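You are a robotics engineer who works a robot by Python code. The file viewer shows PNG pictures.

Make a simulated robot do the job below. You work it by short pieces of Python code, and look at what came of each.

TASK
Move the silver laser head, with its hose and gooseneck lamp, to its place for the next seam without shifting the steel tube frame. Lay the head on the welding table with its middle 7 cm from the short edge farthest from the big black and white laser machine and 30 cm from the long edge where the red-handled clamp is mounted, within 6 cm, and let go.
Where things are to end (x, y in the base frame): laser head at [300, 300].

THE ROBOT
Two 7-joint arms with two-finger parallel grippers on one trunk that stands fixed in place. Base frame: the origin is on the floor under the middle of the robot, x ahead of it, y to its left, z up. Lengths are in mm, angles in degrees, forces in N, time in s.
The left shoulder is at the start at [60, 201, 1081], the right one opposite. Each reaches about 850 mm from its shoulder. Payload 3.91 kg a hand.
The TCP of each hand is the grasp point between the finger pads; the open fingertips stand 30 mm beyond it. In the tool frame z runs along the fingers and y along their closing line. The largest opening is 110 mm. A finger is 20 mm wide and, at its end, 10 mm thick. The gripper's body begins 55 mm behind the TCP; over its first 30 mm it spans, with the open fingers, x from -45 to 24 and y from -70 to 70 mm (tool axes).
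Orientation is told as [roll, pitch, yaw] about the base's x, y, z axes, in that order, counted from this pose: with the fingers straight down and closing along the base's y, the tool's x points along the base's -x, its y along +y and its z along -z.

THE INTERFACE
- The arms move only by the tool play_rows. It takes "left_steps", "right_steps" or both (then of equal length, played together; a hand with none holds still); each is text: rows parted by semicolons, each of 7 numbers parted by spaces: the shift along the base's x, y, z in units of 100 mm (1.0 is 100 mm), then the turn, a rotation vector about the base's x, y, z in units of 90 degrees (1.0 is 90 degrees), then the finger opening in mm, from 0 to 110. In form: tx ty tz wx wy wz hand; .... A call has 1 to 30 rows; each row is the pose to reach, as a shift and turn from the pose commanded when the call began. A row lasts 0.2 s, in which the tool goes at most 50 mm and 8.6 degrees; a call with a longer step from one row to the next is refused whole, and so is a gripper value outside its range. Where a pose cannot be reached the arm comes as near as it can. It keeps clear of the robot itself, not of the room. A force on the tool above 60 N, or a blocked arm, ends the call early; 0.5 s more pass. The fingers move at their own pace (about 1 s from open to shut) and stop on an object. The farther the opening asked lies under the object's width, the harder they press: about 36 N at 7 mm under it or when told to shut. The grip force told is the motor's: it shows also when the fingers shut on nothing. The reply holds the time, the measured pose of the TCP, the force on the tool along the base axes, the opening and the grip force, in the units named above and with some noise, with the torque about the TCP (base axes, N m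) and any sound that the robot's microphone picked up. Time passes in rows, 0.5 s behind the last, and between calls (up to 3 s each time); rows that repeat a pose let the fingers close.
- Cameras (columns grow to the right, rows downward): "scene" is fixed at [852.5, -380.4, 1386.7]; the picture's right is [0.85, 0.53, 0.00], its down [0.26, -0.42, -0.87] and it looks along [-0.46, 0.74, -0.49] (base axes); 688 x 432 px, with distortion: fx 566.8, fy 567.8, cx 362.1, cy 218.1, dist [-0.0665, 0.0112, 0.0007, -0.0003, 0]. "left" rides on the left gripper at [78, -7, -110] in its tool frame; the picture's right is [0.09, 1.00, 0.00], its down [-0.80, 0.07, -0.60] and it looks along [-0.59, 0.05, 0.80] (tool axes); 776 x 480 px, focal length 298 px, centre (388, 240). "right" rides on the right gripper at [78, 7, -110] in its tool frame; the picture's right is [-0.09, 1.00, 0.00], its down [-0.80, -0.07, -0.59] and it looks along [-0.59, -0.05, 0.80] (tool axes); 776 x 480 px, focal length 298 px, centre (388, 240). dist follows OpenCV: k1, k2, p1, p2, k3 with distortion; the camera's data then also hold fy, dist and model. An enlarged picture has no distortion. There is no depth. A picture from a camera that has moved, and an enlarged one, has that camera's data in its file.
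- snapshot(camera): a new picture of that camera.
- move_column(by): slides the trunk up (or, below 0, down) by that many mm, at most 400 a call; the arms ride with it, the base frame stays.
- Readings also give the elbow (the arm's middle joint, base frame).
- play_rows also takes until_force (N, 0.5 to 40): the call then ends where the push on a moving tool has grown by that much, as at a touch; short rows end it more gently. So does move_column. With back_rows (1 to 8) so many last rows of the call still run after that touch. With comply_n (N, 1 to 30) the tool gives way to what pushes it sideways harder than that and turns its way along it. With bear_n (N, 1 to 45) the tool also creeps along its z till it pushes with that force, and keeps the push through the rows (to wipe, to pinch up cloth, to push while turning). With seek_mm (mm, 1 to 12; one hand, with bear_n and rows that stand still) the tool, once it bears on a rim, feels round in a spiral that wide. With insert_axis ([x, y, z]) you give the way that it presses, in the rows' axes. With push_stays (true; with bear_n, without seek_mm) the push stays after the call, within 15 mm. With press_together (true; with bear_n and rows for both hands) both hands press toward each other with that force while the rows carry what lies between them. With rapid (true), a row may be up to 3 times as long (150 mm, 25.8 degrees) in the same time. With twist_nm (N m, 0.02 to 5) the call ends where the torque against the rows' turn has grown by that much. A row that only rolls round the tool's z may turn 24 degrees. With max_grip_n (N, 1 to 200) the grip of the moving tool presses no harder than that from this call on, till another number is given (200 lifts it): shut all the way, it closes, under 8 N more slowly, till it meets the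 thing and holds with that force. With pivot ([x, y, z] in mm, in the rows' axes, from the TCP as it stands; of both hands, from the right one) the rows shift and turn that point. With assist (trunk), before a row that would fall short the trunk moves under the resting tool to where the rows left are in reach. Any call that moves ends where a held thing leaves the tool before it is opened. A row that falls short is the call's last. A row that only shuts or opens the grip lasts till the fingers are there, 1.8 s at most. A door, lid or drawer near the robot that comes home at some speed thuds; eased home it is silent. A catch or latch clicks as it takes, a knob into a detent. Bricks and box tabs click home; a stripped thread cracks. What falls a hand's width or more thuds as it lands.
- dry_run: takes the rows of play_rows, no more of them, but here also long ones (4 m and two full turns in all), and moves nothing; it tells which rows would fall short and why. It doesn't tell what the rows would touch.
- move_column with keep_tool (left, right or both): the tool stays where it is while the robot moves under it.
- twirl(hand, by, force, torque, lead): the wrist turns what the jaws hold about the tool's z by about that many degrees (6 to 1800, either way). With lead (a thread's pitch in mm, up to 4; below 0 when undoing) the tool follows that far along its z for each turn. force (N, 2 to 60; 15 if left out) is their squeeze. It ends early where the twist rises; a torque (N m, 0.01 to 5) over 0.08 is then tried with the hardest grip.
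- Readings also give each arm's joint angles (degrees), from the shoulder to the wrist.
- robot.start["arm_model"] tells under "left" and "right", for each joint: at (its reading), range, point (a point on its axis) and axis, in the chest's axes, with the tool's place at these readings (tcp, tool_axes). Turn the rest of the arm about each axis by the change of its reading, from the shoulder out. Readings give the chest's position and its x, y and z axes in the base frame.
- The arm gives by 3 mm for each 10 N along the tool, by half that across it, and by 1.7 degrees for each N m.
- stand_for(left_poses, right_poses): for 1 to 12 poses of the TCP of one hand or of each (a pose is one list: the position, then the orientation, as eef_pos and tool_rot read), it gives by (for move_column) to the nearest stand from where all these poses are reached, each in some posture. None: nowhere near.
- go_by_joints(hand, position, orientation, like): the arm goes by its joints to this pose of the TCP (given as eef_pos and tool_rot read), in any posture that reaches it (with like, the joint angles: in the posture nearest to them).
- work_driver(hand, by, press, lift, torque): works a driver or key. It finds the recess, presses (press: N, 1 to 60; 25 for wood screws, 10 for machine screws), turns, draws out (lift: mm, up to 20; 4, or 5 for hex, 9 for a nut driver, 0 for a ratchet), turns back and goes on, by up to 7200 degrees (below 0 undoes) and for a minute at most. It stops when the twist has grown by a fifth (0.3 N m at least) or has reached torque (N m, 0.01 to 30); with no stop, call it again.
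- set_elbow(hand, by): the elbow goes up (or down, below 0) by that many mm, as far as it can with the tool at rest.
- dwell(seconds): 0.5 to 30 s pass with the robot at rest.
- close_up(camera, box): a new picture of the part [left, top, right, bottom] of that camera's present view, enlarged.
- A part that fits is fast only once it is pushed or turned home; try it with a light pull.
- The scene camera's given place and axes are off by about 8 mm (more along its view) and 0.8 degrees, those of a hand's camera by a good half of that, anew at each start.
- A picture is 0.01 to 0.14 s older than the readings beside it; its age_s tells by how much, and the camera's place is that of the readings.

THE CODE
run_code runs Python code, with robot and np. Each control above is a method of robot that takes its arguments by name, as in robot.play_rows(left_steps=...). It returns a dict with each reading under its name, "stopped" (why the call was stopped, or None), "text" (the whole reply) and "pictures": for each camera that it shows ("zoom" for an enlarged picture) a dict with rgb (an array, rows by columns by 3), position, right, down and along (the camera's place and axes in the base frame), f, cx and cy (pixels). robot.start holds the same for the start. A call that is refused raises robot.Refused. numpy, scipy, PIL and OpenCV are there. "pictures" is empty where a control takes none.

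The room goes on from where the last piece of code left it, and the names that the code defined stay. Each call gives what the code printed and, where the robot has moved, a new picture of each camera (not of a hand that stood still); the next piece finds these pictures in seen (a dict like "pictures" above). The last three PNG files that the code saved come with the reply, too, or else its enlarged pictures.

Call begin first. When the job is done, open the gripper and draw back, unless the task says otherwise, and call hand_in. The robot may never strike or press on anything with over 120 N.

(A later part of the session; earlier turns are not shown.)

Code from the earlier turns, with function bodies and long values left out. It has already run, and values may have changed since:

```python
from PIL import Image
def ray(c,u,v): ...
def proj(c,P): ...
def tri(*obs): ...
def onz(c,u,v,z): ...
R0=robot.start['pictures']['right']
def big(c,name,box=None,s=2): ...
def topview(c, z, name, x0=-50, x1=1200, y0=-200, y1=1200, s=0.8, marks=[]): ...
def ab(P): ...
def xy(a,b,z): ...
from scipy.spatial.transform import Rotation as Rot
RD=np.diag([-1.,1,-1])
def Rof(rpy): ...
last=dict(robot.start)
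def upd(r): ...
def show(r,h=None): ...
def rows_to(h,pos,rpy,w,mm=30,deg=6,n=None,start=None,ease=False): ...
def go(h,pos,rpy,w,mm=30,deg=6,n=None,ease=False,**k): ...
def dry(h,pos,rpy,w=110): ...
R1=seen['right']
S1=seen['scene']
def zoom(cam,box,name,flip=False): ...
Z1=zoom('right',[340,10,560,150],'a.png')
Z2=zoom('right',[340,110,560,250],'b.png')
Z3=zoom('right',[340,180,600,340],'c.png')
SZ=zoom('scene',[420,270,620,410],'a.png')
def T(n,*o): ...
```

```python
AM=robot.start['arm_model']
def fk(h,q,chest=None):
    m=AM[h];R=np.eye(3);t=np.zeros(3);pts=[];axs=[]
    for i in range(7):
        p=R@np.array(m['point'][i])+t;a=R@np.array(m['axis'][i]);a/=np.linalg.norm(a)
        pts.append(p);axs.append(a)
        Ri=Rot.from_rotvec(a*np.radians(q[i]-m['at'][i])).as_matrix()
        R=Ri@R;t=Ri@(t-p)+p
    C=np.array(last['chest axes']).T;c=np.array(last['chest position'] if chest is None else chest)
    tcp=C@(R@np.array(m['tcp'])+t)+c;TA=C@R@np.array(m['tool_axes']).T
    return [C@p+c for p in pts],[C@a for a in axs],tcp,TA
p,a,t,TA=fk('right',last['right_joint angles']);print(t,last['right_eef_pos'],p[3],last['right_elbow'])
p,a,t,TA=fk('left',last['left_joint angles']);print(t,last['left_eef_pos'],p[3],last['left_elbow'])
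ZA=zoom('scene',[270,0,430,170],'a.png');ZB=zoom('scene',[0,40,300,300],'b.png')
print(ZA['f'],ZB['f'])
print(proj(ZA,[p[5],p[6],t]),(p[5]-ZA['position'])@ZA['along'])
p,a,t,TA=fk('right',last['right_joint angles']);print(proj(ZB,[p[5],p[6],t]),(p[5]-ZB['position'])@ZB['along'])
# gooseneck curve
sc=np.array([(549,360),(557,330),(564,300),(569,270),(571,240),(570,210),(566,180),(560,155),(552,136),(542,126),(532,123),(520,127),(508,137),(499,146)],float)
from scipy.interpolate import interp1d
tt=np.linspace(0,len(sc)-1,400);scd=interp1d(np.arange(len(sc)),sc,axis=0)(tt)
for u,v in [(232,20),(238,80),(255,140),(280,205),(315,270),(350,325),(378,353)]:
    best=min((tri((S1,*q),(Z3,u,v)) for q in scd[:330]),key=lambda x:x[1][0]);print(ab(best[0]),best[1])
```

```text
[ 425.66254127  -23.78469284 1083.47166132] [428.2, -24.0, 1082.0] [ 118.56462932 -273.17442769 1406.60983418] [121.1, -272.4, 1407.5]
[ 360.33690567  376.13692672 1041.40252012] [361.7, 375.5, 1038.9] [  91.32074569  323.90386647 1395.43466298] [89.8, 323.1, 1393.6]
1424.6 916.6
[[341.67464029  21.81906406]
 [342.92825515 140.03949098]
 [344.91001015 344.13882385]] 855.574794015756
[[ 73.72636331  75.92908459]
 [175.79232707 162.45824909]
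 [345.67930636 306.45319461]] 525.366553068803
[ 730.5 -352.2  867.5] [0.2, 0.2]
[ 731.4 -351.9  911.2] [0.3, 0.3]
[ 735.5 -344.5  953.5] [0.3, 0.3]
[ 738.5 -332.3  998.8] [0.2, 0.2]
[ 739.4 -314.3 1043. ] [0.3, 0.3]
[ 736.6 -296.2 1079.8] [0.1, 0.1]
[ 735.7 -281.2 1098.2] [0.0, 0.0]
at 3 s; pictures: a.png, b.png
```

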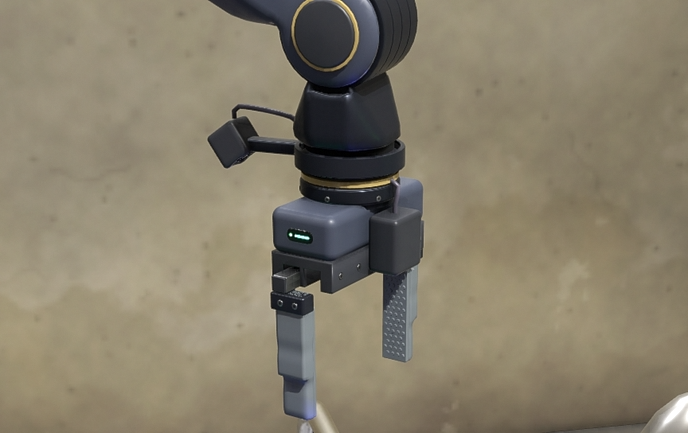

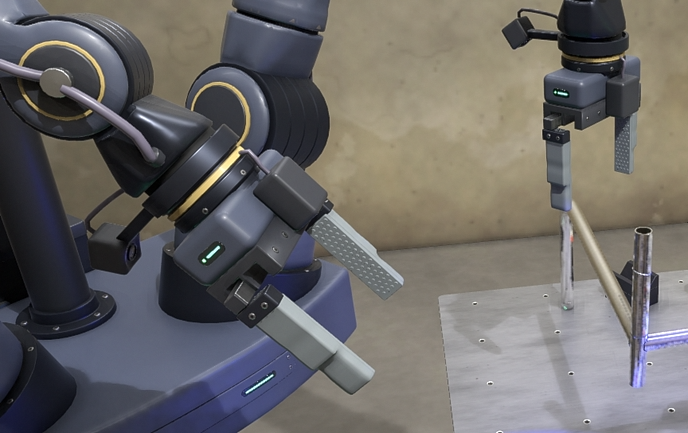

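```python
from scipy.optimize import least_squares
def ik(h,pos,rpy,q0,chest=None,elbow=None):
    Rt=Rof(rpy).as_matrix()@RD;rg=np.array(AM[h]['range'])
    def f(q):
        p,a,t,TA=fk(h,q,chest)
        e=[*(t-pos),*(Rot.from_matrix(TA@Rt.T).as_rotvec(degrees=True)*5),*(0.02*(q-q0))]
        if elbow is not None: e+=list(0.02*(p[3]-elbow))
        return e
    s=least_squares(f,np.clip(q0,rg[:,0]+1,rg[:,1]-1),bounds=(rg[:,0],rg[:,1]));return s.x,np.linalg.norm(s.fun[:6])
def seg(p,q,r0,r1=None,n=20):
    r1=r0 if r1 is None else r1
    return np.c_[np.linspace(p,q,n),np.linspace(r0,r1,n)]
FRAME={'post':seg(xy(527,-166,882),xy(529,-166,1046),10),
 'side':seg(xy(527,-166,927),xy(530,225,927),10,n=60),
 'leg':seg(xy(530,225,750),xy(530,225,927),10),
 'long':seg(xy(527,-166,927),xy(1010,-166,927),10,n=60)}
GN=np.array([(725,-352,844),(731,-352,911),(735,-344,953),(738,-332,999),(739,-314,1043),(736,-296,1080),(733,-275,1105),(720,-245,1122),(695,-225,1118),(675,-218,1097)],float)
LAMP=np.vstack([seg(xy(*GN[i]),xy(*GN[i+1]),8,n=6) for i in range(len(GN)-1)]+[seg(xy(672,-218,1092),xy(645,-221,1050),20,n=8)])
def arm_spheres(h,q,chest=None):
    p,a,t,TA=fk(h,q,chest)
    out={'upper':seg(p[1],p[3],55),'fore':seg(p[3],p[5],55,36,30),
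         'wrist':np.vstack([seg(p[5]-a[5]*15,p[5]+a[5]*15,44,n=3),seg(p[5],t-TA[:,2]*115,36,n=8)])}
    g=[]
    for x in (-33,-10,12):
        for z in (-67,-85,-103):
            g.append(seg(t+TA@[x,-60,z],t+TA@[x,60,z],14,n=9))
    g.append(seg(t+TA@[30,-7,-125],t+TA@[88,-7,-118],18,n=5))
    out['grip']=np.vstack(g)
    out['fing']=np.vstack([seg(t+TA@[0,s*62,-55],t+TA@[0,s*60,22],11,n=8) for s in(-1,1)])
    return out
def dist(A,B): return (np.linalg.norm(A[:,None,:3]-B[None,:,:3],axis=2)-A[:,None,3]-B[None,:,3]).min()
def clear(h,q,obs,chest=None):
    S=arm_spheres(h,q,chest)
    return {o:min((round(dist(S[k],O)),k) for k in S) for o,O in obs.items()}
OBS=dict(FRAME,lamp=LAMP)
ch=np.array(last['chest position'])+[0,0,60]
for tilt in (15,20,25,30,35):
    q=np.array(last['left_joint angles'])
    for P in (xy(420,-295,930),xy(540,-295,920),xy(660-80*np.sin(np.radians(tilt)),-295,900),xy(660,-295,825)):
        q,e=ik('left',P,[0,-tilt,45],q,ch)
        print(tilt,ab(P),q.round(0),round(e,1),fk('left',q,ch)[0][3].round(0),clear('left',q,OBS,ch))
```

```text
15 [ 420. -295.  930.] [-43.  60. -35.  96.  -5.  32.  71.] 0.0 [ 273.   74. 1370.] {'post': (93, 'grip'), 'side': (103, 'fing'), 'leg': (361, 'upper'), 'long': (103, 'fing'), 'lamp': (182, 'grip')}
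15 [ 540. -295.  920.] [-25.  62. -32.  80.  -6.  37.  58.] 0.0 [ 328.  135. 1335.] {'post': (45, 'grip'), 'side': (48, 'fing'), 'leg': (361, 'upper'), 'long': (47, 'fing'), 'lamp': (69, 'grip')}
15 [ 639.3 -295.   900. ] [-11.  69. -29.  59.  -5.  44.  49.] 0.0 [ 368.  184. 1277.] {'post': (76, 'grip'), 'side': (90, 'grip'), 'leg': (359, 'upper'), 'long': (47, 'fing'), 'lamp': (10, 'grip')}
15 [ 660. -295.  825.] [ -5.  79. -28.  49.  -5.  42.  49.] 0.0 [ 390.  194. 1211.] {'post': (30, 'fore'), 'side': (93, 'grip'), 'leg': (348, 'upper'), 'long': (45, 'grip'), 'lamp': (10, 'wrist')}
20 [ 420. -295.  930.] [-49.  63. -40.  97.  -3.  29.  72.] 0.0 [ 258.   42. 1364.] {'post': (98, 'grip'), 'side': (101, 'fing'), 'leg': (361, 'upper'), 'long': (101, 'fing'), 'lamp': (188, 'grip')}
20 [ 540. -295.  920.] [-31.  64. -38.  82.  -5.  32.  60.] 0.0 [ 321.  107. 1333.] {'post': (45, 'grip'), 'side': (48, 'fing'), 'leg': (361, 'upper'), 'long': (47, 'fing'), 'lamp': (77, 'grip')}
20 [ 632.6 -295.   900. ] [-17.  69. -35.  65.  -4.  38.  52.] 0.0 [ 362.  158. 1284.] {'post': (66, 'grip'), 'side': (80, 'grip'), 'leg': (361, 'upper'), 'long': (47, 'fing'), 'lamp': (13, 'grip')}
20 [ 660. -295.  825.] [ -9.  80. -33.  54.  -4.  36.  51.] 0.0 [ 387.  172. 1216.] {'post': (36, 'fore'), 'side': (87, 'grip'), 'leg': (354, 'upper'), 'long': (45, 'grip'), 'lamp': (19, 'wrist')}
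25 [ 420. -295.  930.] [-54.  67. -46.  99.  -0.  26.  73.] 0.0 [ 241.   10. 1352.] {'post': (99, 'fing'), 'side': (100, 'fing'), 'leg': (361, 'upper'), 'long': (100, 'fing'), 'lamp': (194, 'grip')}
25 [ 540. -295.  920.] [-36.  67. -44.  85.  -3.  28.  62.] 0.0 [ 312.   76. 1327.] {'post': (45, 'grip'), 'side': (48, 'fing'), 'leg': (361, 'upper'), 'long': (47, 'fing'), 'lamp': (84, 'grip')}
25 [ 626.2 -295.   900. ] [-22.  71. -41.  69.  -3.  32.  55.] 0.0 [ 355.  128. 1286.] {'post': (58, 'grip'), 'side': (72, 'grip'), 'leg': (361, 'upper'), 'long': (47, 'fing'), 'lamp': (21, 'grip')}
25 [ 660. -295.  825.] [-13.  81. -39.  57.  -2.  30.  54.] 0.0 [ 384.  148. 1216.] {'post': (42, 'fore'), 'side': (81, 'grip'), 'leg': (358, 'upper'), 'long': (45, 'grip'), 'lamp': (31, 'wrist')}
30 [ 420. -295.  930.] [-59.  72. -51. 100.   3.  24.  73.] 0.0 [ 224.  -21. 1336.] {'post': (98, 'fing'), 'side': (98, 'fing'), 'leg': (361, 'upper'), 'long': (98, 'fing'), 'lamp': (201, 'grip')}
30 [ 540. -295.  920.] [-40.  71. -49.  87.  -0.  24.  64.] 0.0 [ 303.   45. 1316.] {'post': (45, 'grip'), 'side': (48, 'fing'), 'leg': (361, 'upper'), 'long': (47, 'fing'), 'lamp': (90, 'grip')}
30 [ 620. -295.  900.] [-27.  74. -47.  73.  -1.  26.  58.] 0.0 [ 347.   96. 1282.] {'post': (51, 'grip'), 'side': (64, 'grip'), 'leg': (361, 'upper'), 'long': (47, 'fing'), 'lamp': (33, 'grip')}
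30 [ 660. -295.  825.] [-17.  84. -45.  60.  -0.  25.  57.] 0.0 [ 380.  121. 1211.] {'post': (51, 'fore'), 'side': (77, 'grip'), 'leg': (360, 'upper'), 'long': (45, 'grip'), 'lamp': (45, 'wrist')}
35 [ 420. -295.  930.] [-63.  77. -55. 101.   6.  23.  75.] 0.0 [ 206.  -48. 1316.] {'post': (96, 'fing'), 'side': (97, 'fing'), 'leg': (361, 'upper'), 'long': (97, 'fing'), 'lamp': (207, 'grip')}
35 [ 540. -295.  920.] [-44.  75. -54.  89.   3.  21.  66.] 0.0 [ 292.   16. 1301.] {'post': (45, 'grip'), 'side': (47, 'fing'), 'leg': (361, 'upper'), 'long': (47, 'fing'), 'lamp': (96, 'grip')}
35 [ 614.1 -295.   900. ] [-32.  77. -52.  77.   1.  22.  61.] 0.0 [ 338.   63. 1273.] {'post': (47, 'grip'), 'side': (58, 'grip'), 'leg': (361, 'upper'), 'long': (47, 'fing'), 'lamp': (46, 'grip')}
35 [ 660. -295.  825.] [-21.  87. -51.  63.   2.  21.  61.] 0.0 [ 374.   94. 1201.] {'post': (60, 'fore'), 'side': (73, 'grip'), 'leg': (361, 'upper'), 'long': (45, 'grip'), 'lamp': (45, 'fing')}
at 3 s; pictures: none, as the robot has not moved
```

```python
G0=xy(660,-295,825)
def moved(S,P,dyaw,G=None):
    G=G0 if G is None else G
    R=Rot.from_euler('z',dyaw,degrees=True).as_matrix()
    return np.c_[(S[:,:3]-G)@R.T+P,S[:,3]]
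HEAD=np.vstack([seg(xy(432,-295,798),xy(555,-295,798),5,24),seg(xy(575,-295,798),xy(605,-295,798),40,n=4),seg(xy(650,-295,795),xy(735,-295,795),55,n=6),seg(xy(760,-295,798),xy(860,-295,798),18),seg(xy(722,-297,880),xy(722,-297,882),35,n=2)])
q=np.array(last['left_joint angles'])
q,e=ik('left',G0,[0,-30,45],np.array([-17,84,-45,60,0,25,57.]),ch)
path=[(660,-295,860,0),(580,-295,860,0),(500,-295,860,-5),(440,-280,860,-20),(410,-240,860,-40),(400,-180,860,-60),(405,-110,860,-78),(415,-20,860,-90),(415,-20,825,-90)]
for a,b,z,dy in path:
    P=xy(a,b,z)
    q,e=ik('left',P,[0,-30,45+dy],q,ch)
    L=moved(LAMP,P,dy);H=moved(HEAD,P,dy)
    print((a,b,z,dy),q.round(0),round(e,1),fk('left',q,ch)[0][3].round(0),clear('left',q,dict(FRAME,lamp=L),ch),'lamp-frame',round(min(dist(L,F) for F in FRAME.values())),'head-frame',round(min(dist(H,F) for F in FRAME.values())),'tip',H[0,:3].round(0))
print(robot.stand_for(left_poses=[[*G0,0,-30,45],[*xy(415,-20,825),0,-30,-45],[*xy(410,-240,860),0,-30,5]])['text'])
```

```text
(660, -295, 860, 0) [-19.  79. -45.  63.  -0.  27.  56.] 0.0 [ 373.  121. 1238.] {'post': (60, 'fore'), 'side': (76, 'grip'), 'leg': (361, 'upper'), 'long': (45, 'grip'), 'lamp': (45, 'wrist')} lamp-frame 104 head-frame 86 tip [514.  97. 833.]
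(580, -295, 860, 0) [-31.  79. -47.  78.   2.  21.  62.] 0.0 [ 342.   63. 1264.] {'post': (45, 'grip'), 'side': (45, 'grip'), 'leg': (361, 'upper'), 'long': (45, 'grip'), 'lamp': (45, 'wrist')} lamp-frame 46 head-frame 81 tip [457.  40. 833.]
(500, -295, 860, -5) [-42.  78. -47.  91.   2.  14.  64.] 0.0 [ 303.   15. 1284.] {'post': (50, 'grip'), 'side': (50, 'grip'), 'leg': (361, 'upper'), 'long': (50, 'grip'), 'lamp': (45, 'wrist')} lamp-frame 46 head-frame 76 tip [387.  -2. 833.]
(440, -280, 860, -20) [-48.  75. -44. 105.  -3.  -0.  59.] 0.0 [ 276.    3. 1308.] {'post': (67, 'grip'), 'side': (67, 'grip'), 'leg': (361, 'upper'), 'long': (67, 'grip'), 'lamp': (45, 'wrist')} lamp-frame 65 head-frame 81 tip [302.  17. 833.]
(410, -240, 860, -40) [-46.  71. -42. 119. -15. -20.  50.] 0.0 [ 278.   22. 1326.] {'post': (62, 'grip'), 'side': (62, 'grip'), 'leg': (361, 'upper'), 'long': (62, 'grip'), 'lamp': (45, 'wrist')} lamp-frame 62 head-frame 77 tip [232. 100. 833.]
(400, -180, 860, -60) [-39.  69. -46. 130. -31. -41.  36.] 0.0 [ 305.   58. 1324.] {'post': (57, 'grip'), 'side': (54, 'grip'), 'leg': (316, 'grip'), 'long': (56, 'grip'), 'lamp': (46, 'wrist')} lamp-frame 60 head-frame 63 tip [190. 215. 833.]
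(405, -110, 860, -78) [-25.  68. -54. 135. -52. -58.  19.] 0.0 [ 343.  118. 1305.] {'post': (72, 'fing'), 'side': (41, 'grip'), 'leg': (231, 'grip'), 'long': (74, 'grip'), 'lamp': (47, 'fing')} lamp-frame 77 head-frame 55 tip [173. 333. 833.]
(415, -20, 860, -90) [ -8.  68. -64. 134. -71. -70.   2.] 0.0 [ 369.  202. 1276.] {'post': (129, 'fing'), 'side': (29, 'grip'), 'leg': (136, 'grip'), 'long': (136, 'grip'), 'lamp': (16, 'fore')} lamp-frame 131 head-frame 70 tip [146. 441. 833.]
(415, -20, 825, -90) [ -4.  74. -59. 131. -65. -71.  -1.] 0.0 [ 383.  211. 1239.] {'post': (136, 'fore'), 'side': (29, 'grip'), 'leg': (136, 'grip'), 'long': (138, 'grip'), 'lamp': (8, 'fore')} lamp-frame 99 head-frame 78 tip [146. 441. 798.]
by: 0.0
at 3 s; pictures: scene
```

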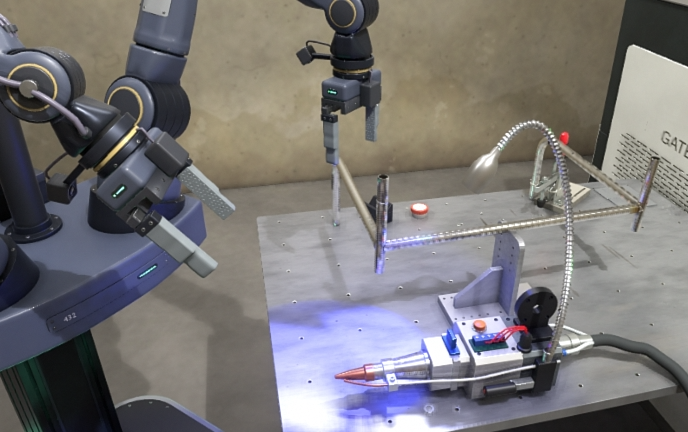

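```python
dry('right',[420,-200,1040],[0,-35,60])
r=go('right',[420,-200,1040],[0,-35,60],110)
r=upd(robot.move_column(by=60));show(r);print(r['chest position'],r['trunk travel left (down, up)'])
```

```text
every row is in reach
right pos [421.4, -199.5, 1039.7] rot [-0.1, -35.0, 59.8] F [-0.1, 0.0, 0.1] T [0.01, -0.01, -0.03] w 110.1 gf 0.1 
   j [18.1, 8.7, 9.6, 116.8, 18.1, 40.7, -84.1] elb [109.7, -331.8, 1387.4]
stopped None
left pos [363.4, 374.6, 1099.6] rot [-0.1, 0.0, 0.0] F [0.2, 0.0, 0.7] T [-0.02, -0.04, -0.03] w 109.8 gf 0.0 
   j [12.7, 5.7, -7.4, 107.6, -20.6, 61.4, -10.9] elb [92.2, 323.5, 1454.3]
right pos [422.0, -198.3, 1097.7] rot [0.0, -35.0, 59.8] F [0.5, 0.2, -0.2] T [-0.01, 0.0, 0.03] w 110.1 gf 0.0 
   j [17.6, 8.9, 9.0, 116.8, 18.3, 40.6, -84.3] elb [110.0, -331.2, 1450.1]
stopped None
[1.4, 0.2, 1139.9] [-585.0, 5.0]
at 7 s; pictures: scene, right, left
```

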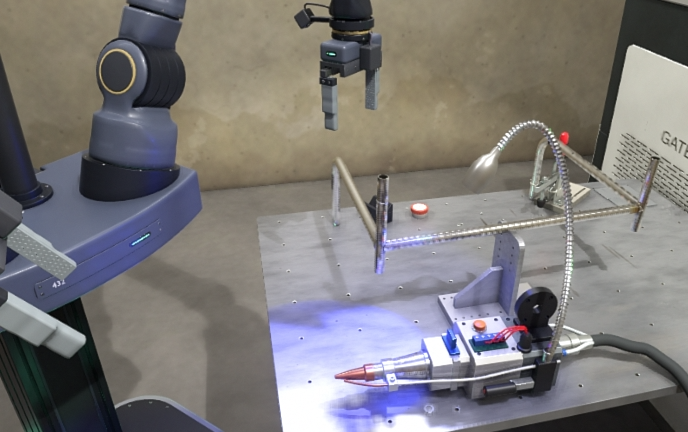

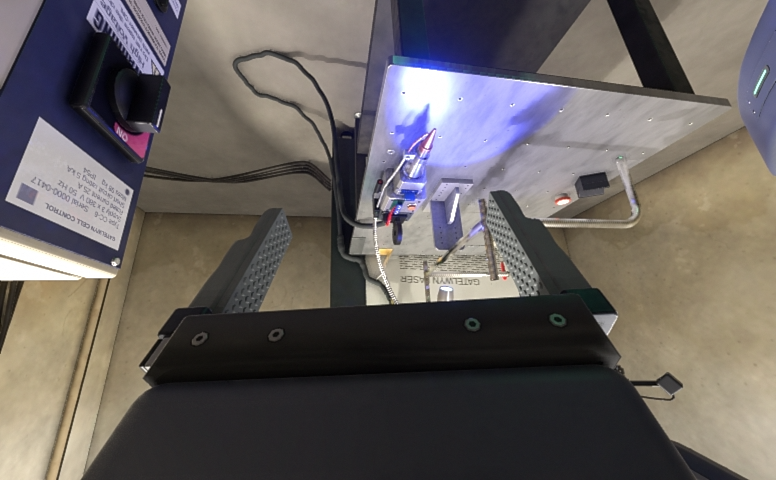

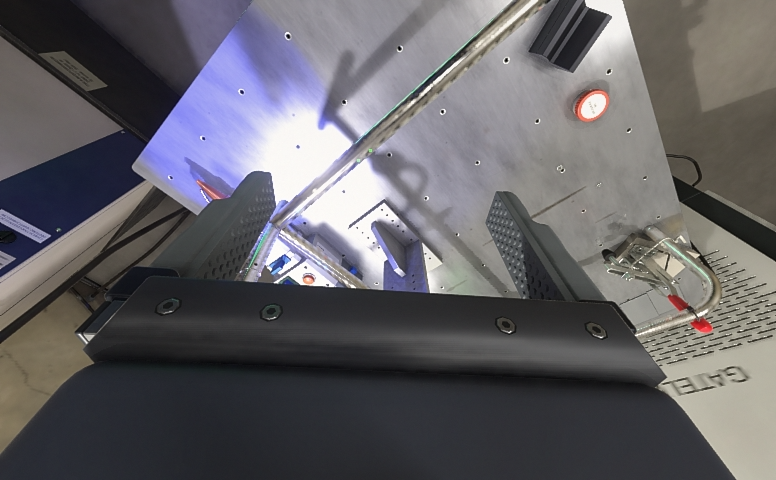

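```python
R2=seen['right'];L2=seen['left'];S2=seen['scene']
def chk(lamp=None):
    print(clear('left',last['left_joint angles'],dict(FRAME,lamp=LAMP if lamp is None else lamp)))
r=go('left',[410,150,1110],[0,-10,25],110,until_force=None) if False else go('left',[410,150,1110],[0,-10,25],110)
chk()
r=go('left',xy(470,-295,1000),[0,-15,45],110);chk()
```

```text
left pos [409.0, 150.6, 1110.0] rot [0.3, -9.8, 24.9] F [0.3, 0.2, 0.5] T [0.03, 0.02, -0.04] w 109.8 gf 0.0 
   j [-15.9, 15.4, 6.0, 111.6, -33.0, 58.2, 63.9] elb [143.1, 288.6, 1454.8]
stopped None
{'post': (104, 'fing'), 'side': (175, 'fing'), 'leg': (361, 'upper'), 'long': (178, 'fing'), 'lamp': (217, 'fing')}
left pos [541.3, 123.8, 998.4] rot [-0.1, -15.2, 45.0] F [1.1, 0.0, 0.0] T [0.02, -0.01, -0.02] w 109.8 gf 0.1 
   j [-18.8, 45.5, -4.0, 90.2, -40.5, 49.4, 87.5] elb [286.6, 208.3, 1391.1]
stopped None
{'post': (63, 'grip'), 'side': (80, 'fing'), 'leg': (361, 'upper'), 'long': (80, 'fing'), 'lamp': (131, 'grip')}
at 11 s; pictures: scene, left
```

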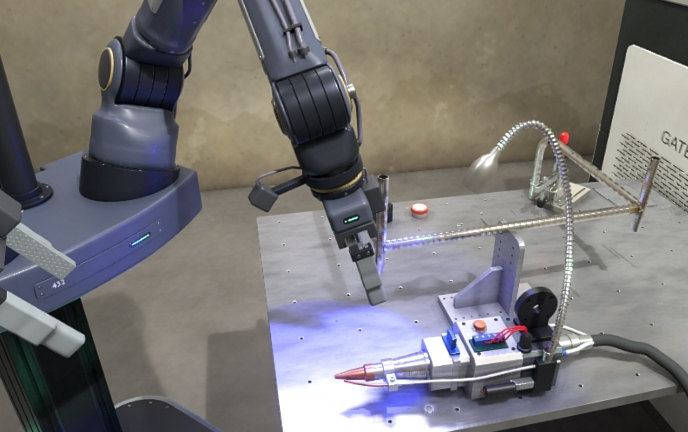

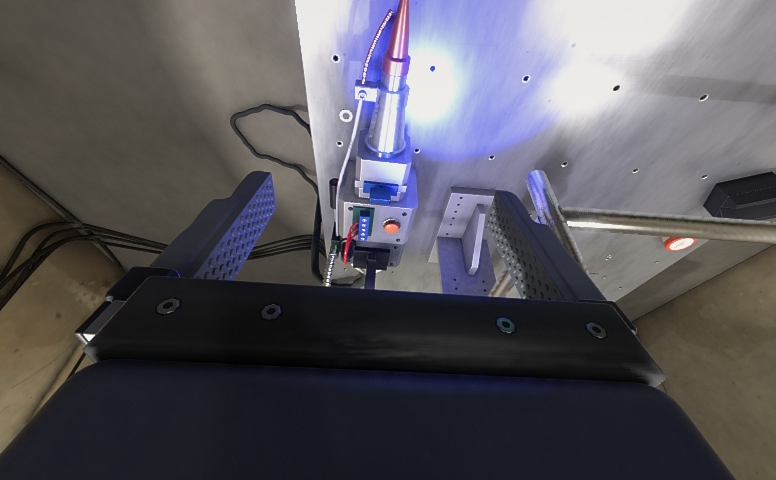

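```python
L3=seen['left'];LZ3=zoom('left',[300,140,480,290],'a.png')
r=go('left',xy(550,-297,940),[0,-30,45],110,mm=20,deg=4);chk()
LZ4=zoom('left',[280,100,500,290],'b.png')
```

```text
left pos [599.1, 179.4, 940.5] rot [-0.1, -30.1, 45.1] F [0.1, 0.3, 0.1] T [-0.01, -0.05, -0.03] w 109.8 gf 0.0 
   j [-20.5, 56.6, -16.3, 86.5, -56.5, 37.3, 100.3] elb [324.2, 176.2, 1349.3]
stopped None
{'post': (46, 'grip'), 'side': (53, 'fing'), 'leg': (362, 'upper'), 'long': (49, 'fing'), 'lamp': (74, 'grip')}
at 13 s; pictures: scene, left, a.png, b.png
```

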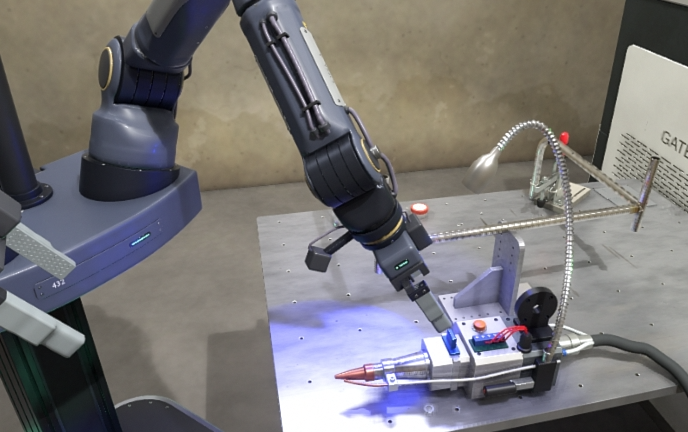

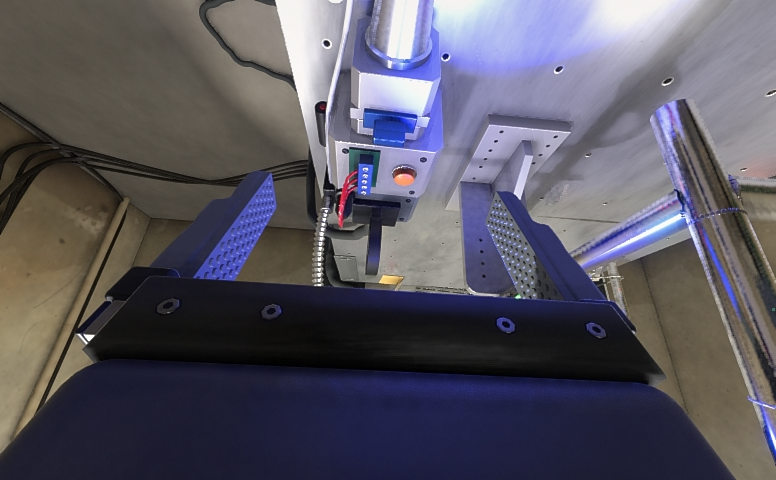

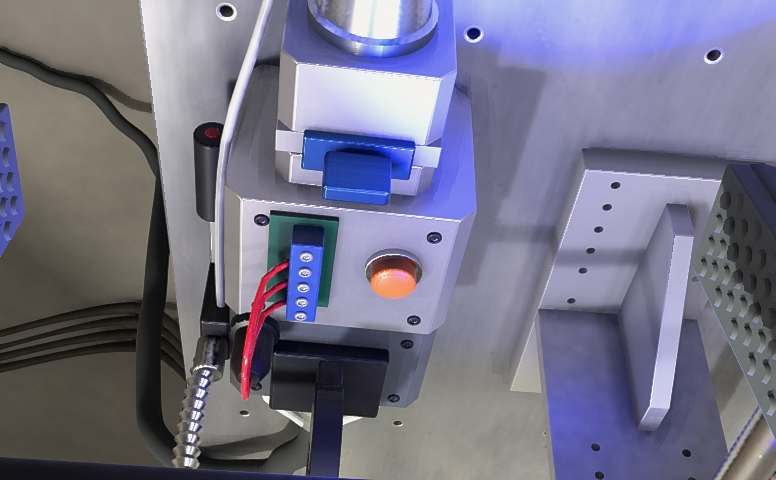

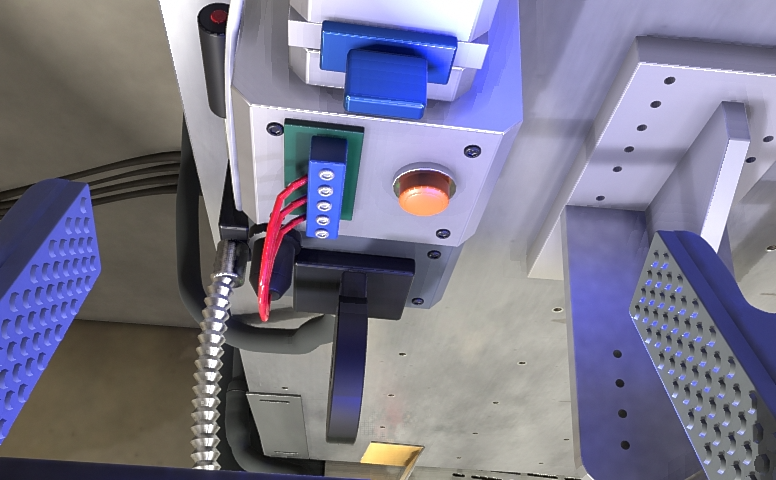

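```python
L4=seen['left']
T('screw FL',(SZ,214,254),(LZ3,262,219),(LZ4,275,129))
T('screw FR',(SZ,166,163),(LZ3,434,238),(LZ4,472,151))
T('screw BR',(SZ,264,151),(LZ3,414,320),(LZ4,443,233))
T('screw BR LL',(LZ3,414,320),(LZ4,443,233))
T('screw FL LL',(LZ3,262,219),(LZ4,275,129))
T('screw FR LL',(LZ3,434,238),(LZ4,472,151))
T('pointer',(SZ,232,370),(LZ3,211,132),(LZ4,218,16))
T('wire end',(SZ,386,294),(LZ3,221,306),(LZ4,241,211))
T('button',(SZ,215,162),(LZ3,393,281),(LZ4,424,201))
T('red wire top',(SZ,350,174),(LZ3,246,398),(LZ4,264,320))
T('blue handle',(SZ,136,207),(LZ3,323,198),(LZ4,345,112))
T('corner R',(LZ3,475,210),(LZ4,521,119))
T('corner L',(SZ,183,286),(LZ3,226,184),(LZ4,232,93))
wire=np.array([(0,342),(100,339),(170,334),(225,326),(270,312),(330,301),(386,294)],float)
wd=interp1d(np.arange(len(wire)),wire,axis=0)(np.linspace(0,6,200))
for u,v in [(262,20),(245,75),(228,130),(222,185),(219,240),(219,290)]:
    best=min((tri((SZ,*q),(LZ3,u,v)) for q in wd),key=lambda x:x[1][0]);print(ab(best[0]),best[1])
for p in [(226,11),(474,34),(714,56)]: print(ab(onz(LZ3,*p,750)))
```

```text
screw FL [678.  209.7 834. ] ab [ 627.7 -331.1  834. ] [2.4, 0.7, 1.8]
screw FR [633.9 258.6 833.4] ab [ 631.1 -265.4  833.4] [2.4, 0.6, 1.9]
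screw BR [671.8 293.9 832.9] ab [ 682.9 -267.2  832.9] [2.2, 0.6, 1.8]
screw BR LL [678.6 301.9 824.2] ab [ 693.3 -266.4  824.2] [0.3, 0.3]
screw FL LL [686.  215.2 824. ] ab [ 637.2 -332.9  824. ] [0.2, 0.2]
screw FR LL [639.8 266.3 823.4] ab [ 640.7 -264.1  823.4] [0.5, 0.5]
pointer [697.8 193.4 785. ] ab [ 630.2 -356.7  785. ] [3.0, 0.9, 2.2]
wire end [749.5 250.6 813.3] ab [ 707.2 -352.8  813.3] [1.1, 0.5, 1.0]
button [657.  262.4 841.2] ab [ 650.1 -279.   841.2] [2.7, 1.3, 1.5]
red wire top [723.9 250.7 873.6] ab [ 689.1 -334.6  873.6] [1.2, 0.1, 1.2]
blue handle [640.6 204.6 850. ] ab [ 597.6 -308.3  850. ] [1.3, 0.3, 1.2]
corner R [620.4 267.5 818.8] ab [ 627.8 -249.5  818.8] [0.6, 0.6]
corner L [673.9 187.4 834.3] ab [ 609.  -344.   834.3] [1.2, 0.6, 0.7]
[ 562.8 -334.1  800.9] [0.2, 0.2]
[ 585.4 -340.2  803.1] [0.1, 0.1]
[ 608.1 -346.8  807.2] [0.0, 0.0]
[ 633.9 -349.8  810.4] [0.0, 0.0]
[ 660.8 -351.6  815.4] [0.0, 0.0]
[ 692.5 -353.1  816. ] [0.0, 0.0]
[ 595.7 -354.2  750. ]
[ 596.2 -253.1  750. ]
[ 596.6 -152.5  750. ]
at 13 s; pictures: none, as the robot has not moved
```

```python
q=np.array(last['left_joint angles'])
for P in (xy(600,-303,900),xy(638,-303,875),xy(666,-304,827),xy(666,-304,860)):
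    q,e=ik('left',P,[0,-30,42.6],q)
    print(ab(P),q.round(0),round(e,1),fk('left',q)[0][3].round(0),clear('left',q,OBS))
r=go('left',xy(605,-302,895),[0,-30,42.6],110,mm=15,deg=4);chk()
r=go('left',xy(638,-303,875),[0,-30,42.6],110,mm=10,deg=4,until_force=5);chk()
LZ5=zoom('left',[200,60,580,300],'a.png');zoom('scene',[380,120,620,410],'b.png');
```

```text
[ 600. -303.  900.] [-13.  64. -15.  77. -57.  34.  93.] 0.0 [ 355.  189. 1305.] {'post': (52, 'grip'), 'side': (61, 'grip'), 'leg': (361, 'upper'), 'long': (54, 'fing'), 'lamp': (48, 'grip')}
[ 638. -303.  875.] [ -7.  68. -13.  68. -56.  34.  88.] 0.0 [ 372.  206. 1272.] {'post': (59, 'fore'), 'side': (72, 'grip'), 'leg': (356, 'upper'), 'long': (51, 'grip'), 'lamp': (43, 'grip')}
[ 666. -304.  827.] [ -2.  76. -12.  59. -55.  34.  85.] 0.0 [ 388.  215. 1222.] {'post': (26, 'fore'), 'side': (87, 'grip'), 'leg': (346, 'upper'), 'long': (52, 'grip'), 'lamp': (44, 'fing')}
[ 666. -304.  860.] [ -3.  72. -11.  61. -55.  35.  83.] 0.0 [ 381.  220. 1246.] {'post': (43, 'fore'), 'side': (87, 'grip'), 'leg': (350, 'upper'), 'long': (52, 'grip'), 'lamp': (33, 'fing')}
left pos [639.0, 214.1, 895.0] rot [0.1, -29.7, 42.6] F [-0.7, -1.0, -0.4] T [-0.03, 0.0, 0.0] w 109.8 gf 0.0 
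   j [-12.5, 63.6, -15.2, 76.8, -56.4, 33.8, 92.9] elb [356.3, 191.6, 1307.0]
stopped None
{'post': (49, 'grip'), 'side': (59, 'grip'), 'leg': (361, 'upper'), 'long': (51, 'fing'), 'lamp': (47, 'grip')}
left pos [667.2, 236.8, 876.3] rot [0.1, -30.2, 42.6] F [1.0, 0.2, -0.5] T [0.0, 0.01, 0.0] w 109.8 gf 0.0 
   j [-8.0, 68.1, -14.0, 68.6, -55.2, 34.2, 88.0] elb [372.2, 203.0, 1274.7]
stopped None
{'post': (62, 'fore'), 'side': (73, 'grip'), 'leg': (357, 'upper'), 'long': (53, 'grip'), 'lamp': (42, 'grip')}
at 16 s; pictures: scene, left, a.png, b.png
```

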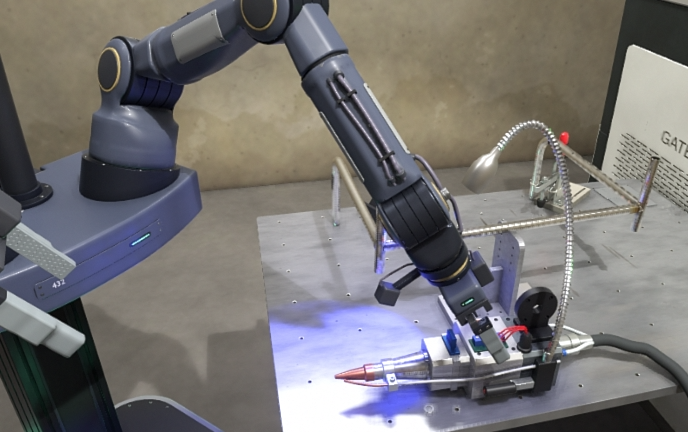

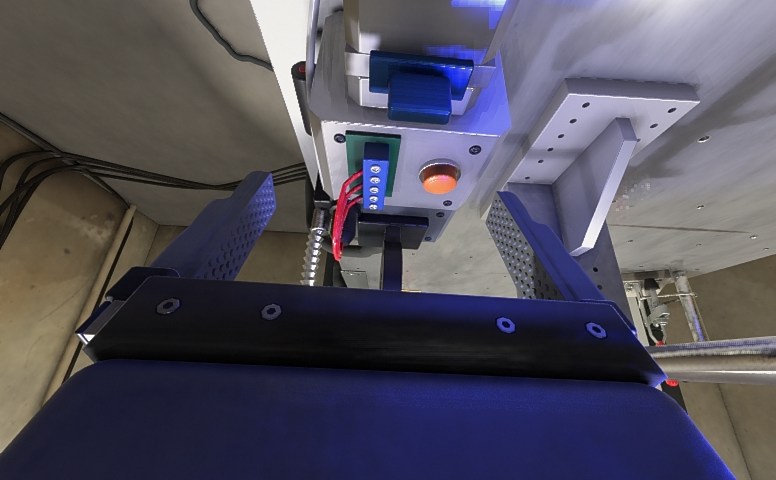

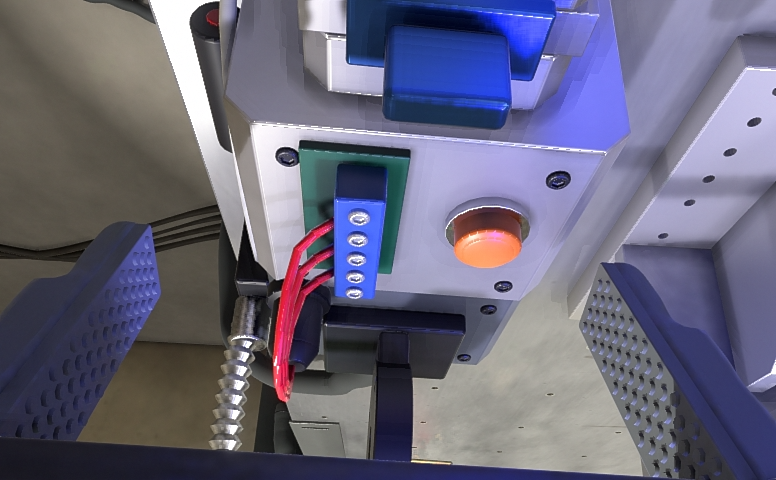

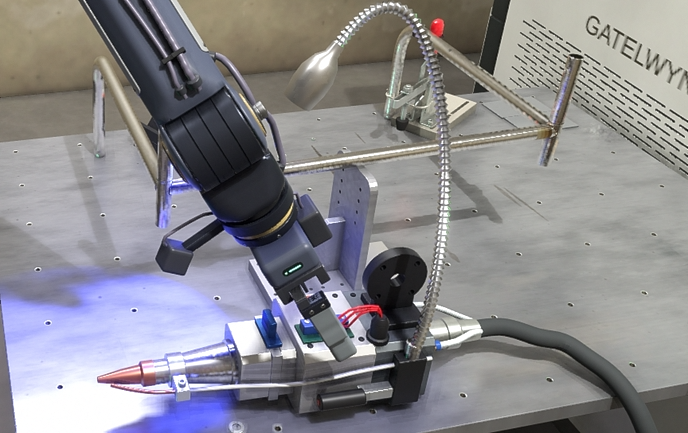

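```python
def tool(P,h='left'):
    R=Rof(last[h+'_tool_rot']).as_matrix()@RD
    return ((np.array(P)-last[h+'_eef_pos'])@R).round(1)
def fromtool(p,h='left'):
    R=Rof(last[h+'_tool_rot']).as_matrix()@RD
    return np.array(last[h+'_eef_pos'])+R@np.array(p,float)
print(proj(LZ5,[fromtool([x,y,30]) for y in(-55,55) for x in (10,-10)]))
for n,o in dict(FL=[(LZ3,262,219),(LZ4,275,129),(LZ5,287,157)],FR=[(LZ3,434,238),(LZ4,472,151),(LZ5,558,180)],BR=[(LZ3,414,320),(LZ4,443,233),(LZ5,504,286)],
  cR=[(LZ3,475,210),(LZ4,521,119),(LZ5,630,132)],cL=[(LZ3,226,184),(LZ4,232,93),(LZ5,225,93)],ptr=[(LZ3,211,132),(LZ4,218,16),(LZ5,213,17)],btn=[(LZ3,393,281),(LZ4,424,201),(LZ5,488,247)]).items():
    P=T(n,*o);print('   tool',tool(P))
r=robot.snapshot(camera='right');Rr=r['pictures']['right']
zoom('right',[360,120,620,310],'a.png');
```

```text
[[171.22125249 236.81328475]
 [180.24768337 304.06007175]
 [593.36480067 270.65681631]
 [572.56489631 333.26810771]]
FL [691.  219.4 817.8] ab [ 643.8 -333.5  817.8] [0.1, 0.8, 0.8]
   tool [ 24.5 -29.   53.4]
FR [629.5 252.6 837.9] ab [ 623.7 -266.5  837.9] [1.5, 0.8, 1.0]
   tool [34.1 37.1 24.7]
BR [669.9 292.  833.1] ab [ 680.2 -267.2  833.1] [1.4, 0.8, 1.6]
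   tool [-12.3  38.7  57.2]
cR [612.9 255.6 831.5] ab [ 614.1 -252.6  831.5] [1.3, 0.8, 0.6]
   tool [46.1 50.5 25.1]
cL [682.2 193.9 823.6] ab [ 619.5 -345.3  823.6] [0.9, 1.6, 2.5]
   tool [ 42.1 -41.8  36.4]
ptr [702.5 195.7 776.6] ab [ 635.1 -358.4  776.6] [1.3, 0.3, 1.3]
   tool [ 51.7 -54.3  85.2]
btn [652.8 257.4 844.1] ab [ 643.6 -279.6  844.1] [1.2, 0.4, 1.5]
   tool [13.3 24.9 29.6]
at 16 s; pictures: a.png
```

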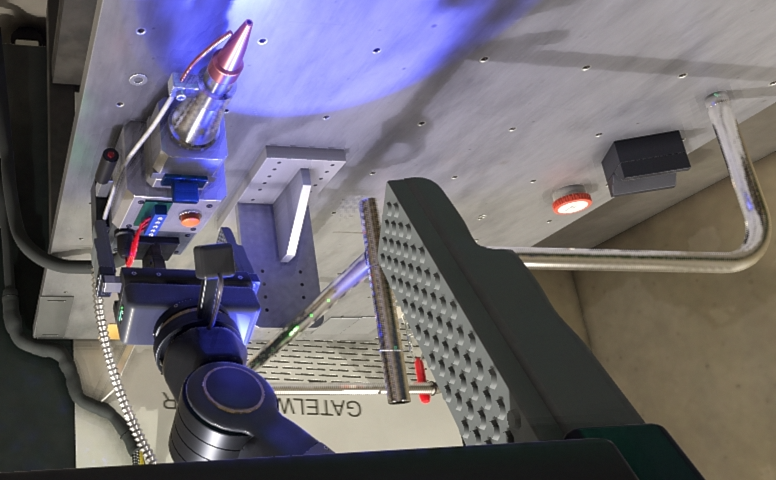

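```python
r=go('left',xy(654,-304,849),[0,-30,42.6],110,mm=5,until_force=4);chk()
LZ6=zoom('left',[200,60,580,300],'a.png');zoom('scene',[400,250,600,410],'b.png');zoom('right',[360,170,560,310],'c.png');
```

```text
left pos [675.5, 248.8, 849.3] rot [0.1, -30.2, 42.6] F [-0.3, 0.2, 0.1] T [0.01, 0.02, -0.01] w 109.8 gf 0.0 
   j [-5.5, 72.1, -14.1, 64.3, -54.9, 33.0, 86.8] elb [380.7, 208.3, 1248.8]
stopped stopped in row 7 (left hand): the force on the tool changed by as much as was asked; the commanded pose now lies on the row's line, as far along as the tool got
{'post': (44, 'fore'), 'side': (75, 'grip'), 'leg': (353, 'upper'), 'long': (50, 'grip'), 'lamp': (48, 'fing')}
at 19 s; pictures: scene, left, a.png, b.png, c.png
```

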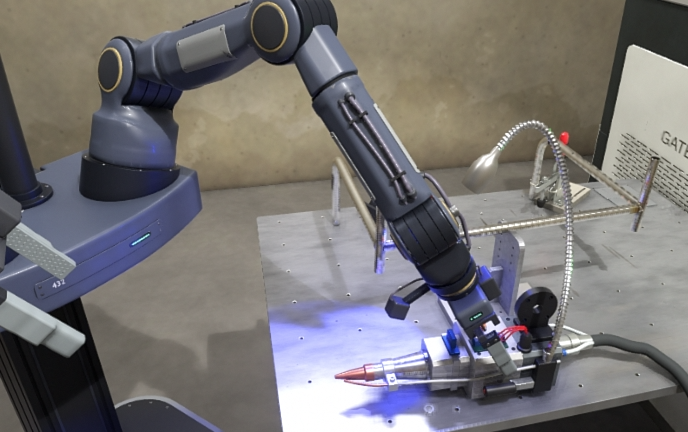

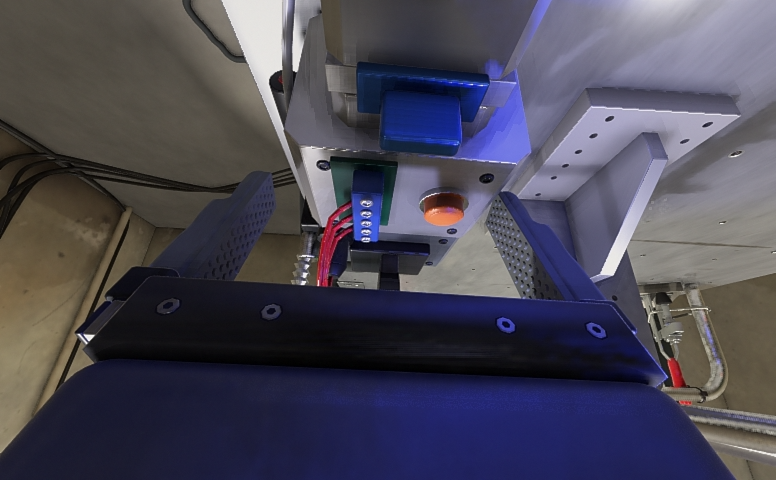

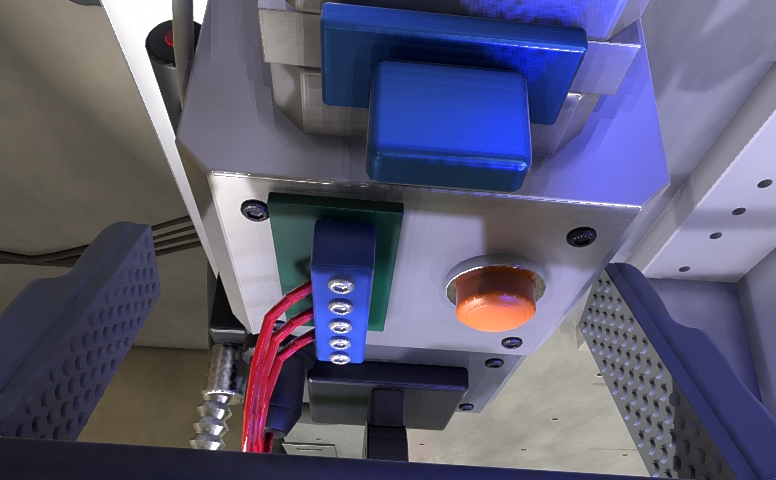

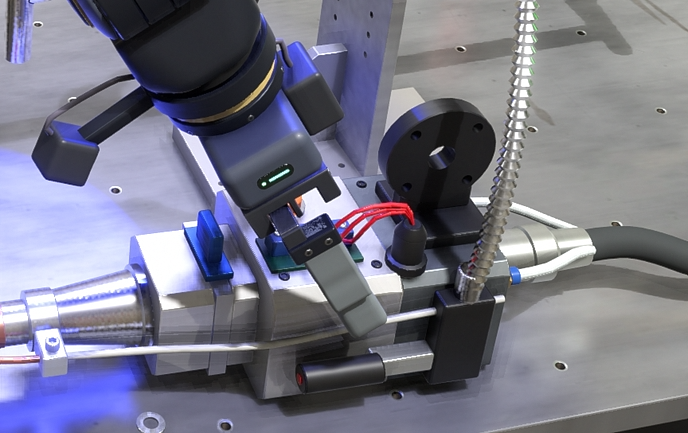

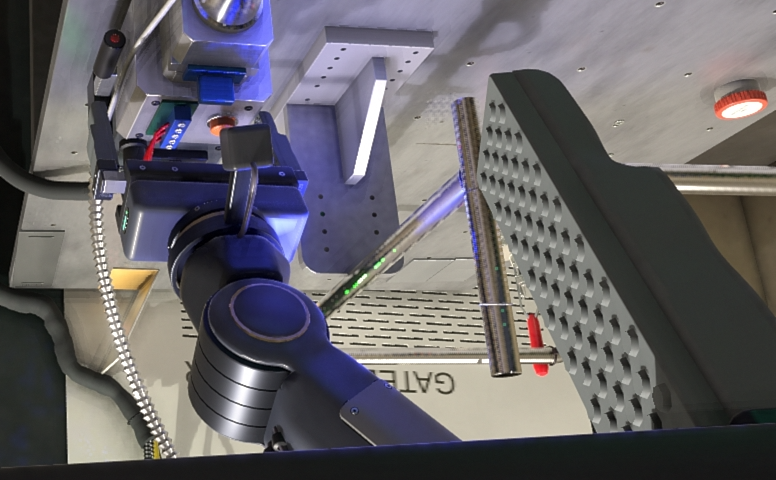

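```python
r=go('left',xy(653.6,-298.7,850),[0,-30,42.6],110,mm=2)
print(ab(last['left_eef_pos']))
r=go('left',xy(665,-299.2,829),[0,-30,42.6],110,mm=4,until_force=4);chk();print(ab(last['left_eef_pos']))
LZ7=zoom('left',[200,60,580,300],'a.png');zoom('scene',[400,250,600,410],'b.png');zoom('right',[360,170,560,310],'c.png');
```

```text
left pos [674.0, 250.8, 851.3] rot [-0.1, -29.7, 42.4] F [0.3, 0.8, 0.1] T [0.02, 0.0, -0.02] w 109.8 gf 0.1 
   j [-4.9, 71.5, -13.6, 64.8, -54.7, 32.7, 85.8] elb [378.9, 212.7, 1253.6]
stopped None
[ 653.9 -299.2  851.3]
left pos [681.7, 258.0, 827.2] rot [-0.2, -30.1, 42.9] F [-0.6, 0.1, 0.3] T [0.0, 0.01, 0.0] w 109.8 gf 0.0 
   j [-3.3, 75.3, -14.1, 60.7, -54.5, 32.0, 85.7] elb [386.4, 212.4, 1224.6]
stopped None
{'post': (27, 'fore'), 'side': (81, 'grip'), 'leg': (348, 'upper'), 'long': (48, 'grip'), 'lamp': (44, 'fing')}
[ 664.5 -299.6  827.2]
at 22 s; pictures: scene, left, a.png, b.png, c.png
```

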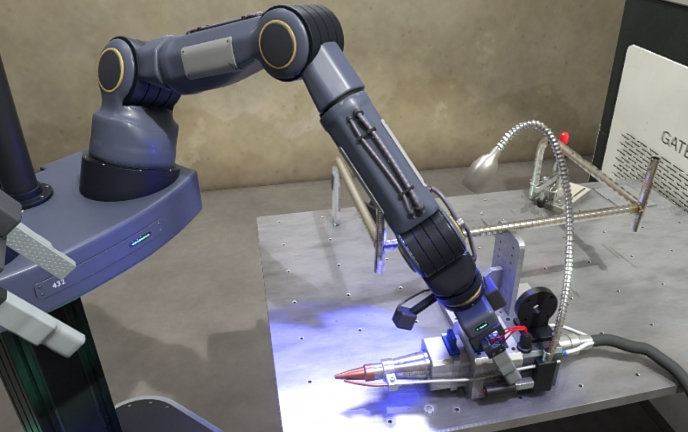

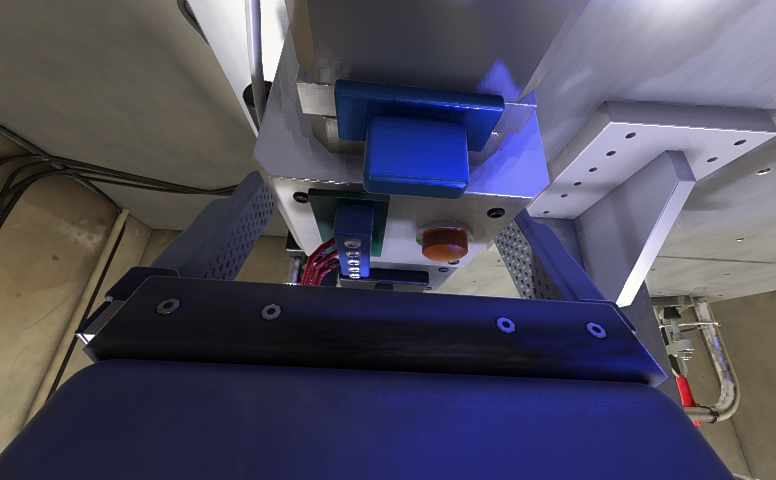

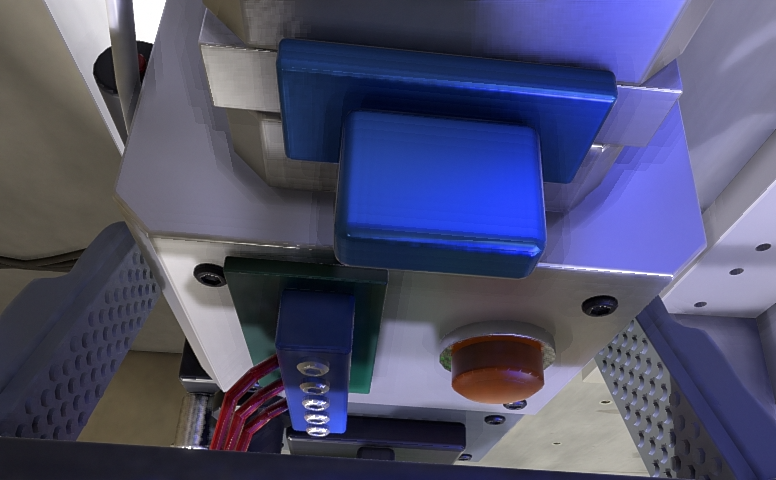

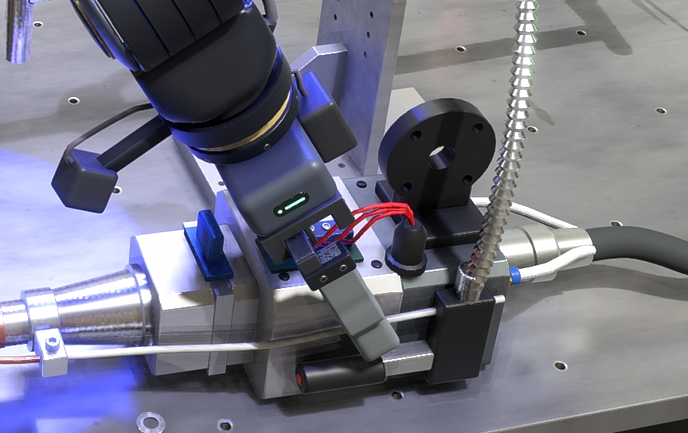

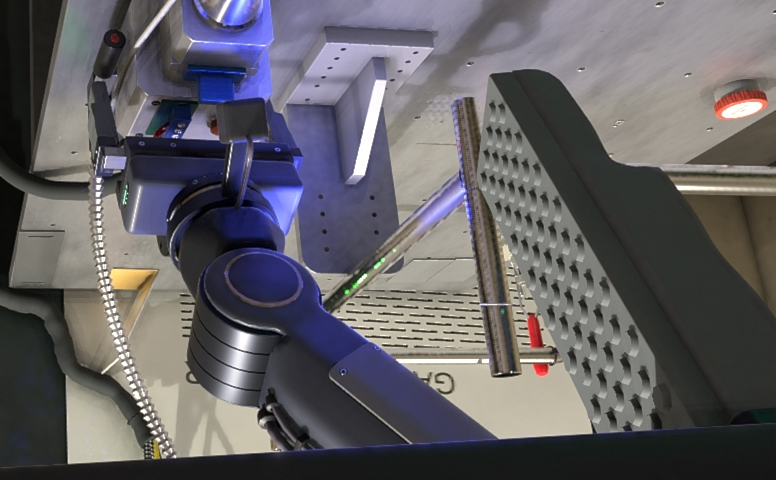

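```python
def hold(h,w,n=5,**k):
    r=upd(robot.play_rows(**{h+'_steps':'; '.join([f'0 0 0 0 0 0 {w}']*n)},**k));show(r,h);return r
r=hold('left',0,8,max_grip_n=10)
r=hold('left',0,6,max_grip_n=200);print(r['text'])
LZ8=zoom('left',[200,60,580,300],'a.png');zoom('scene',[400,250,600,410],'b.png');
```

```text
left pos [682.0, 260.0, 827.9] rot [-0.1, -30.0, 42.9] F [-0.2, 2.7, -0.6] T [0.04, -0.09, -0.04] w 102.1 gf 10.8 
   j [-3.2, 75.3, -14.0, 60.5, -54.4, 32.3, 85.4] elb [386.4, 212.4, 1224.6]
stopped None
left pos [682.0, 260.0, 827.9] rot [-0.1, -30.0, 42.9] F [-1.6, 4.1, 0.3] T [-0.38, -0.09, -0.24] w 102.0 gf 35.0 
   j [-3.2, 75.3, -13.9, 60.5, -54.4, 32.3, 85.4] elb [386.4, 212.4, 1224.6]
stopped None
t: 25.9
left_eef_pos: [682.0, 260.0, 827.9]
left_tool_rot: [-0.1, -30.0, 42.9]
left_force: [-1.6, 4.1, 0.3]
left_mean force: [-1.02, 2.43, 0.08]
left_ft_torque: [-0.38, -0.09, -0.24]
left_width: 102.0
left_gripper_force: 35.0
left_joint angles: [-3.2, 75.3, -13.9, 60.5, -54.4, 32.3, 85.4]
left_elbow: [386.4, 212.4, 1224.6]
right_eef_pos: [421.6, -198.2, 1098.1]
right_tool_rot: [0.0, -35.0, 59.8]
right_force: [0.5, 0.4, -0.9]
right_mean force: [0.11, -0.25, 0.13]
right_ft_torque: [0.01, -0.03, 0.01]
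right_width: 110.1
right_gripper_force: 0.0
right_joint angles: [17.6, 8.6, 9.0, 117.0, 18.4, 40.6, -84.4]
right_elbow: [107.1, -333.3, 1451.0]
left joints allow a turn about the tool's z of: [260.0, -150.0]
trunk travel left (down, up): [-585.0, 5.0]
chest position: [2.0, -0.4, 1141.0]
chest axes: [[1.0, 0.0, -0.0021], [0.0, 1.0, 0.0001], [0.0021, -0.0001, 1.0]]
at 26 s; pictures: scene, left, a.png, b.png
```

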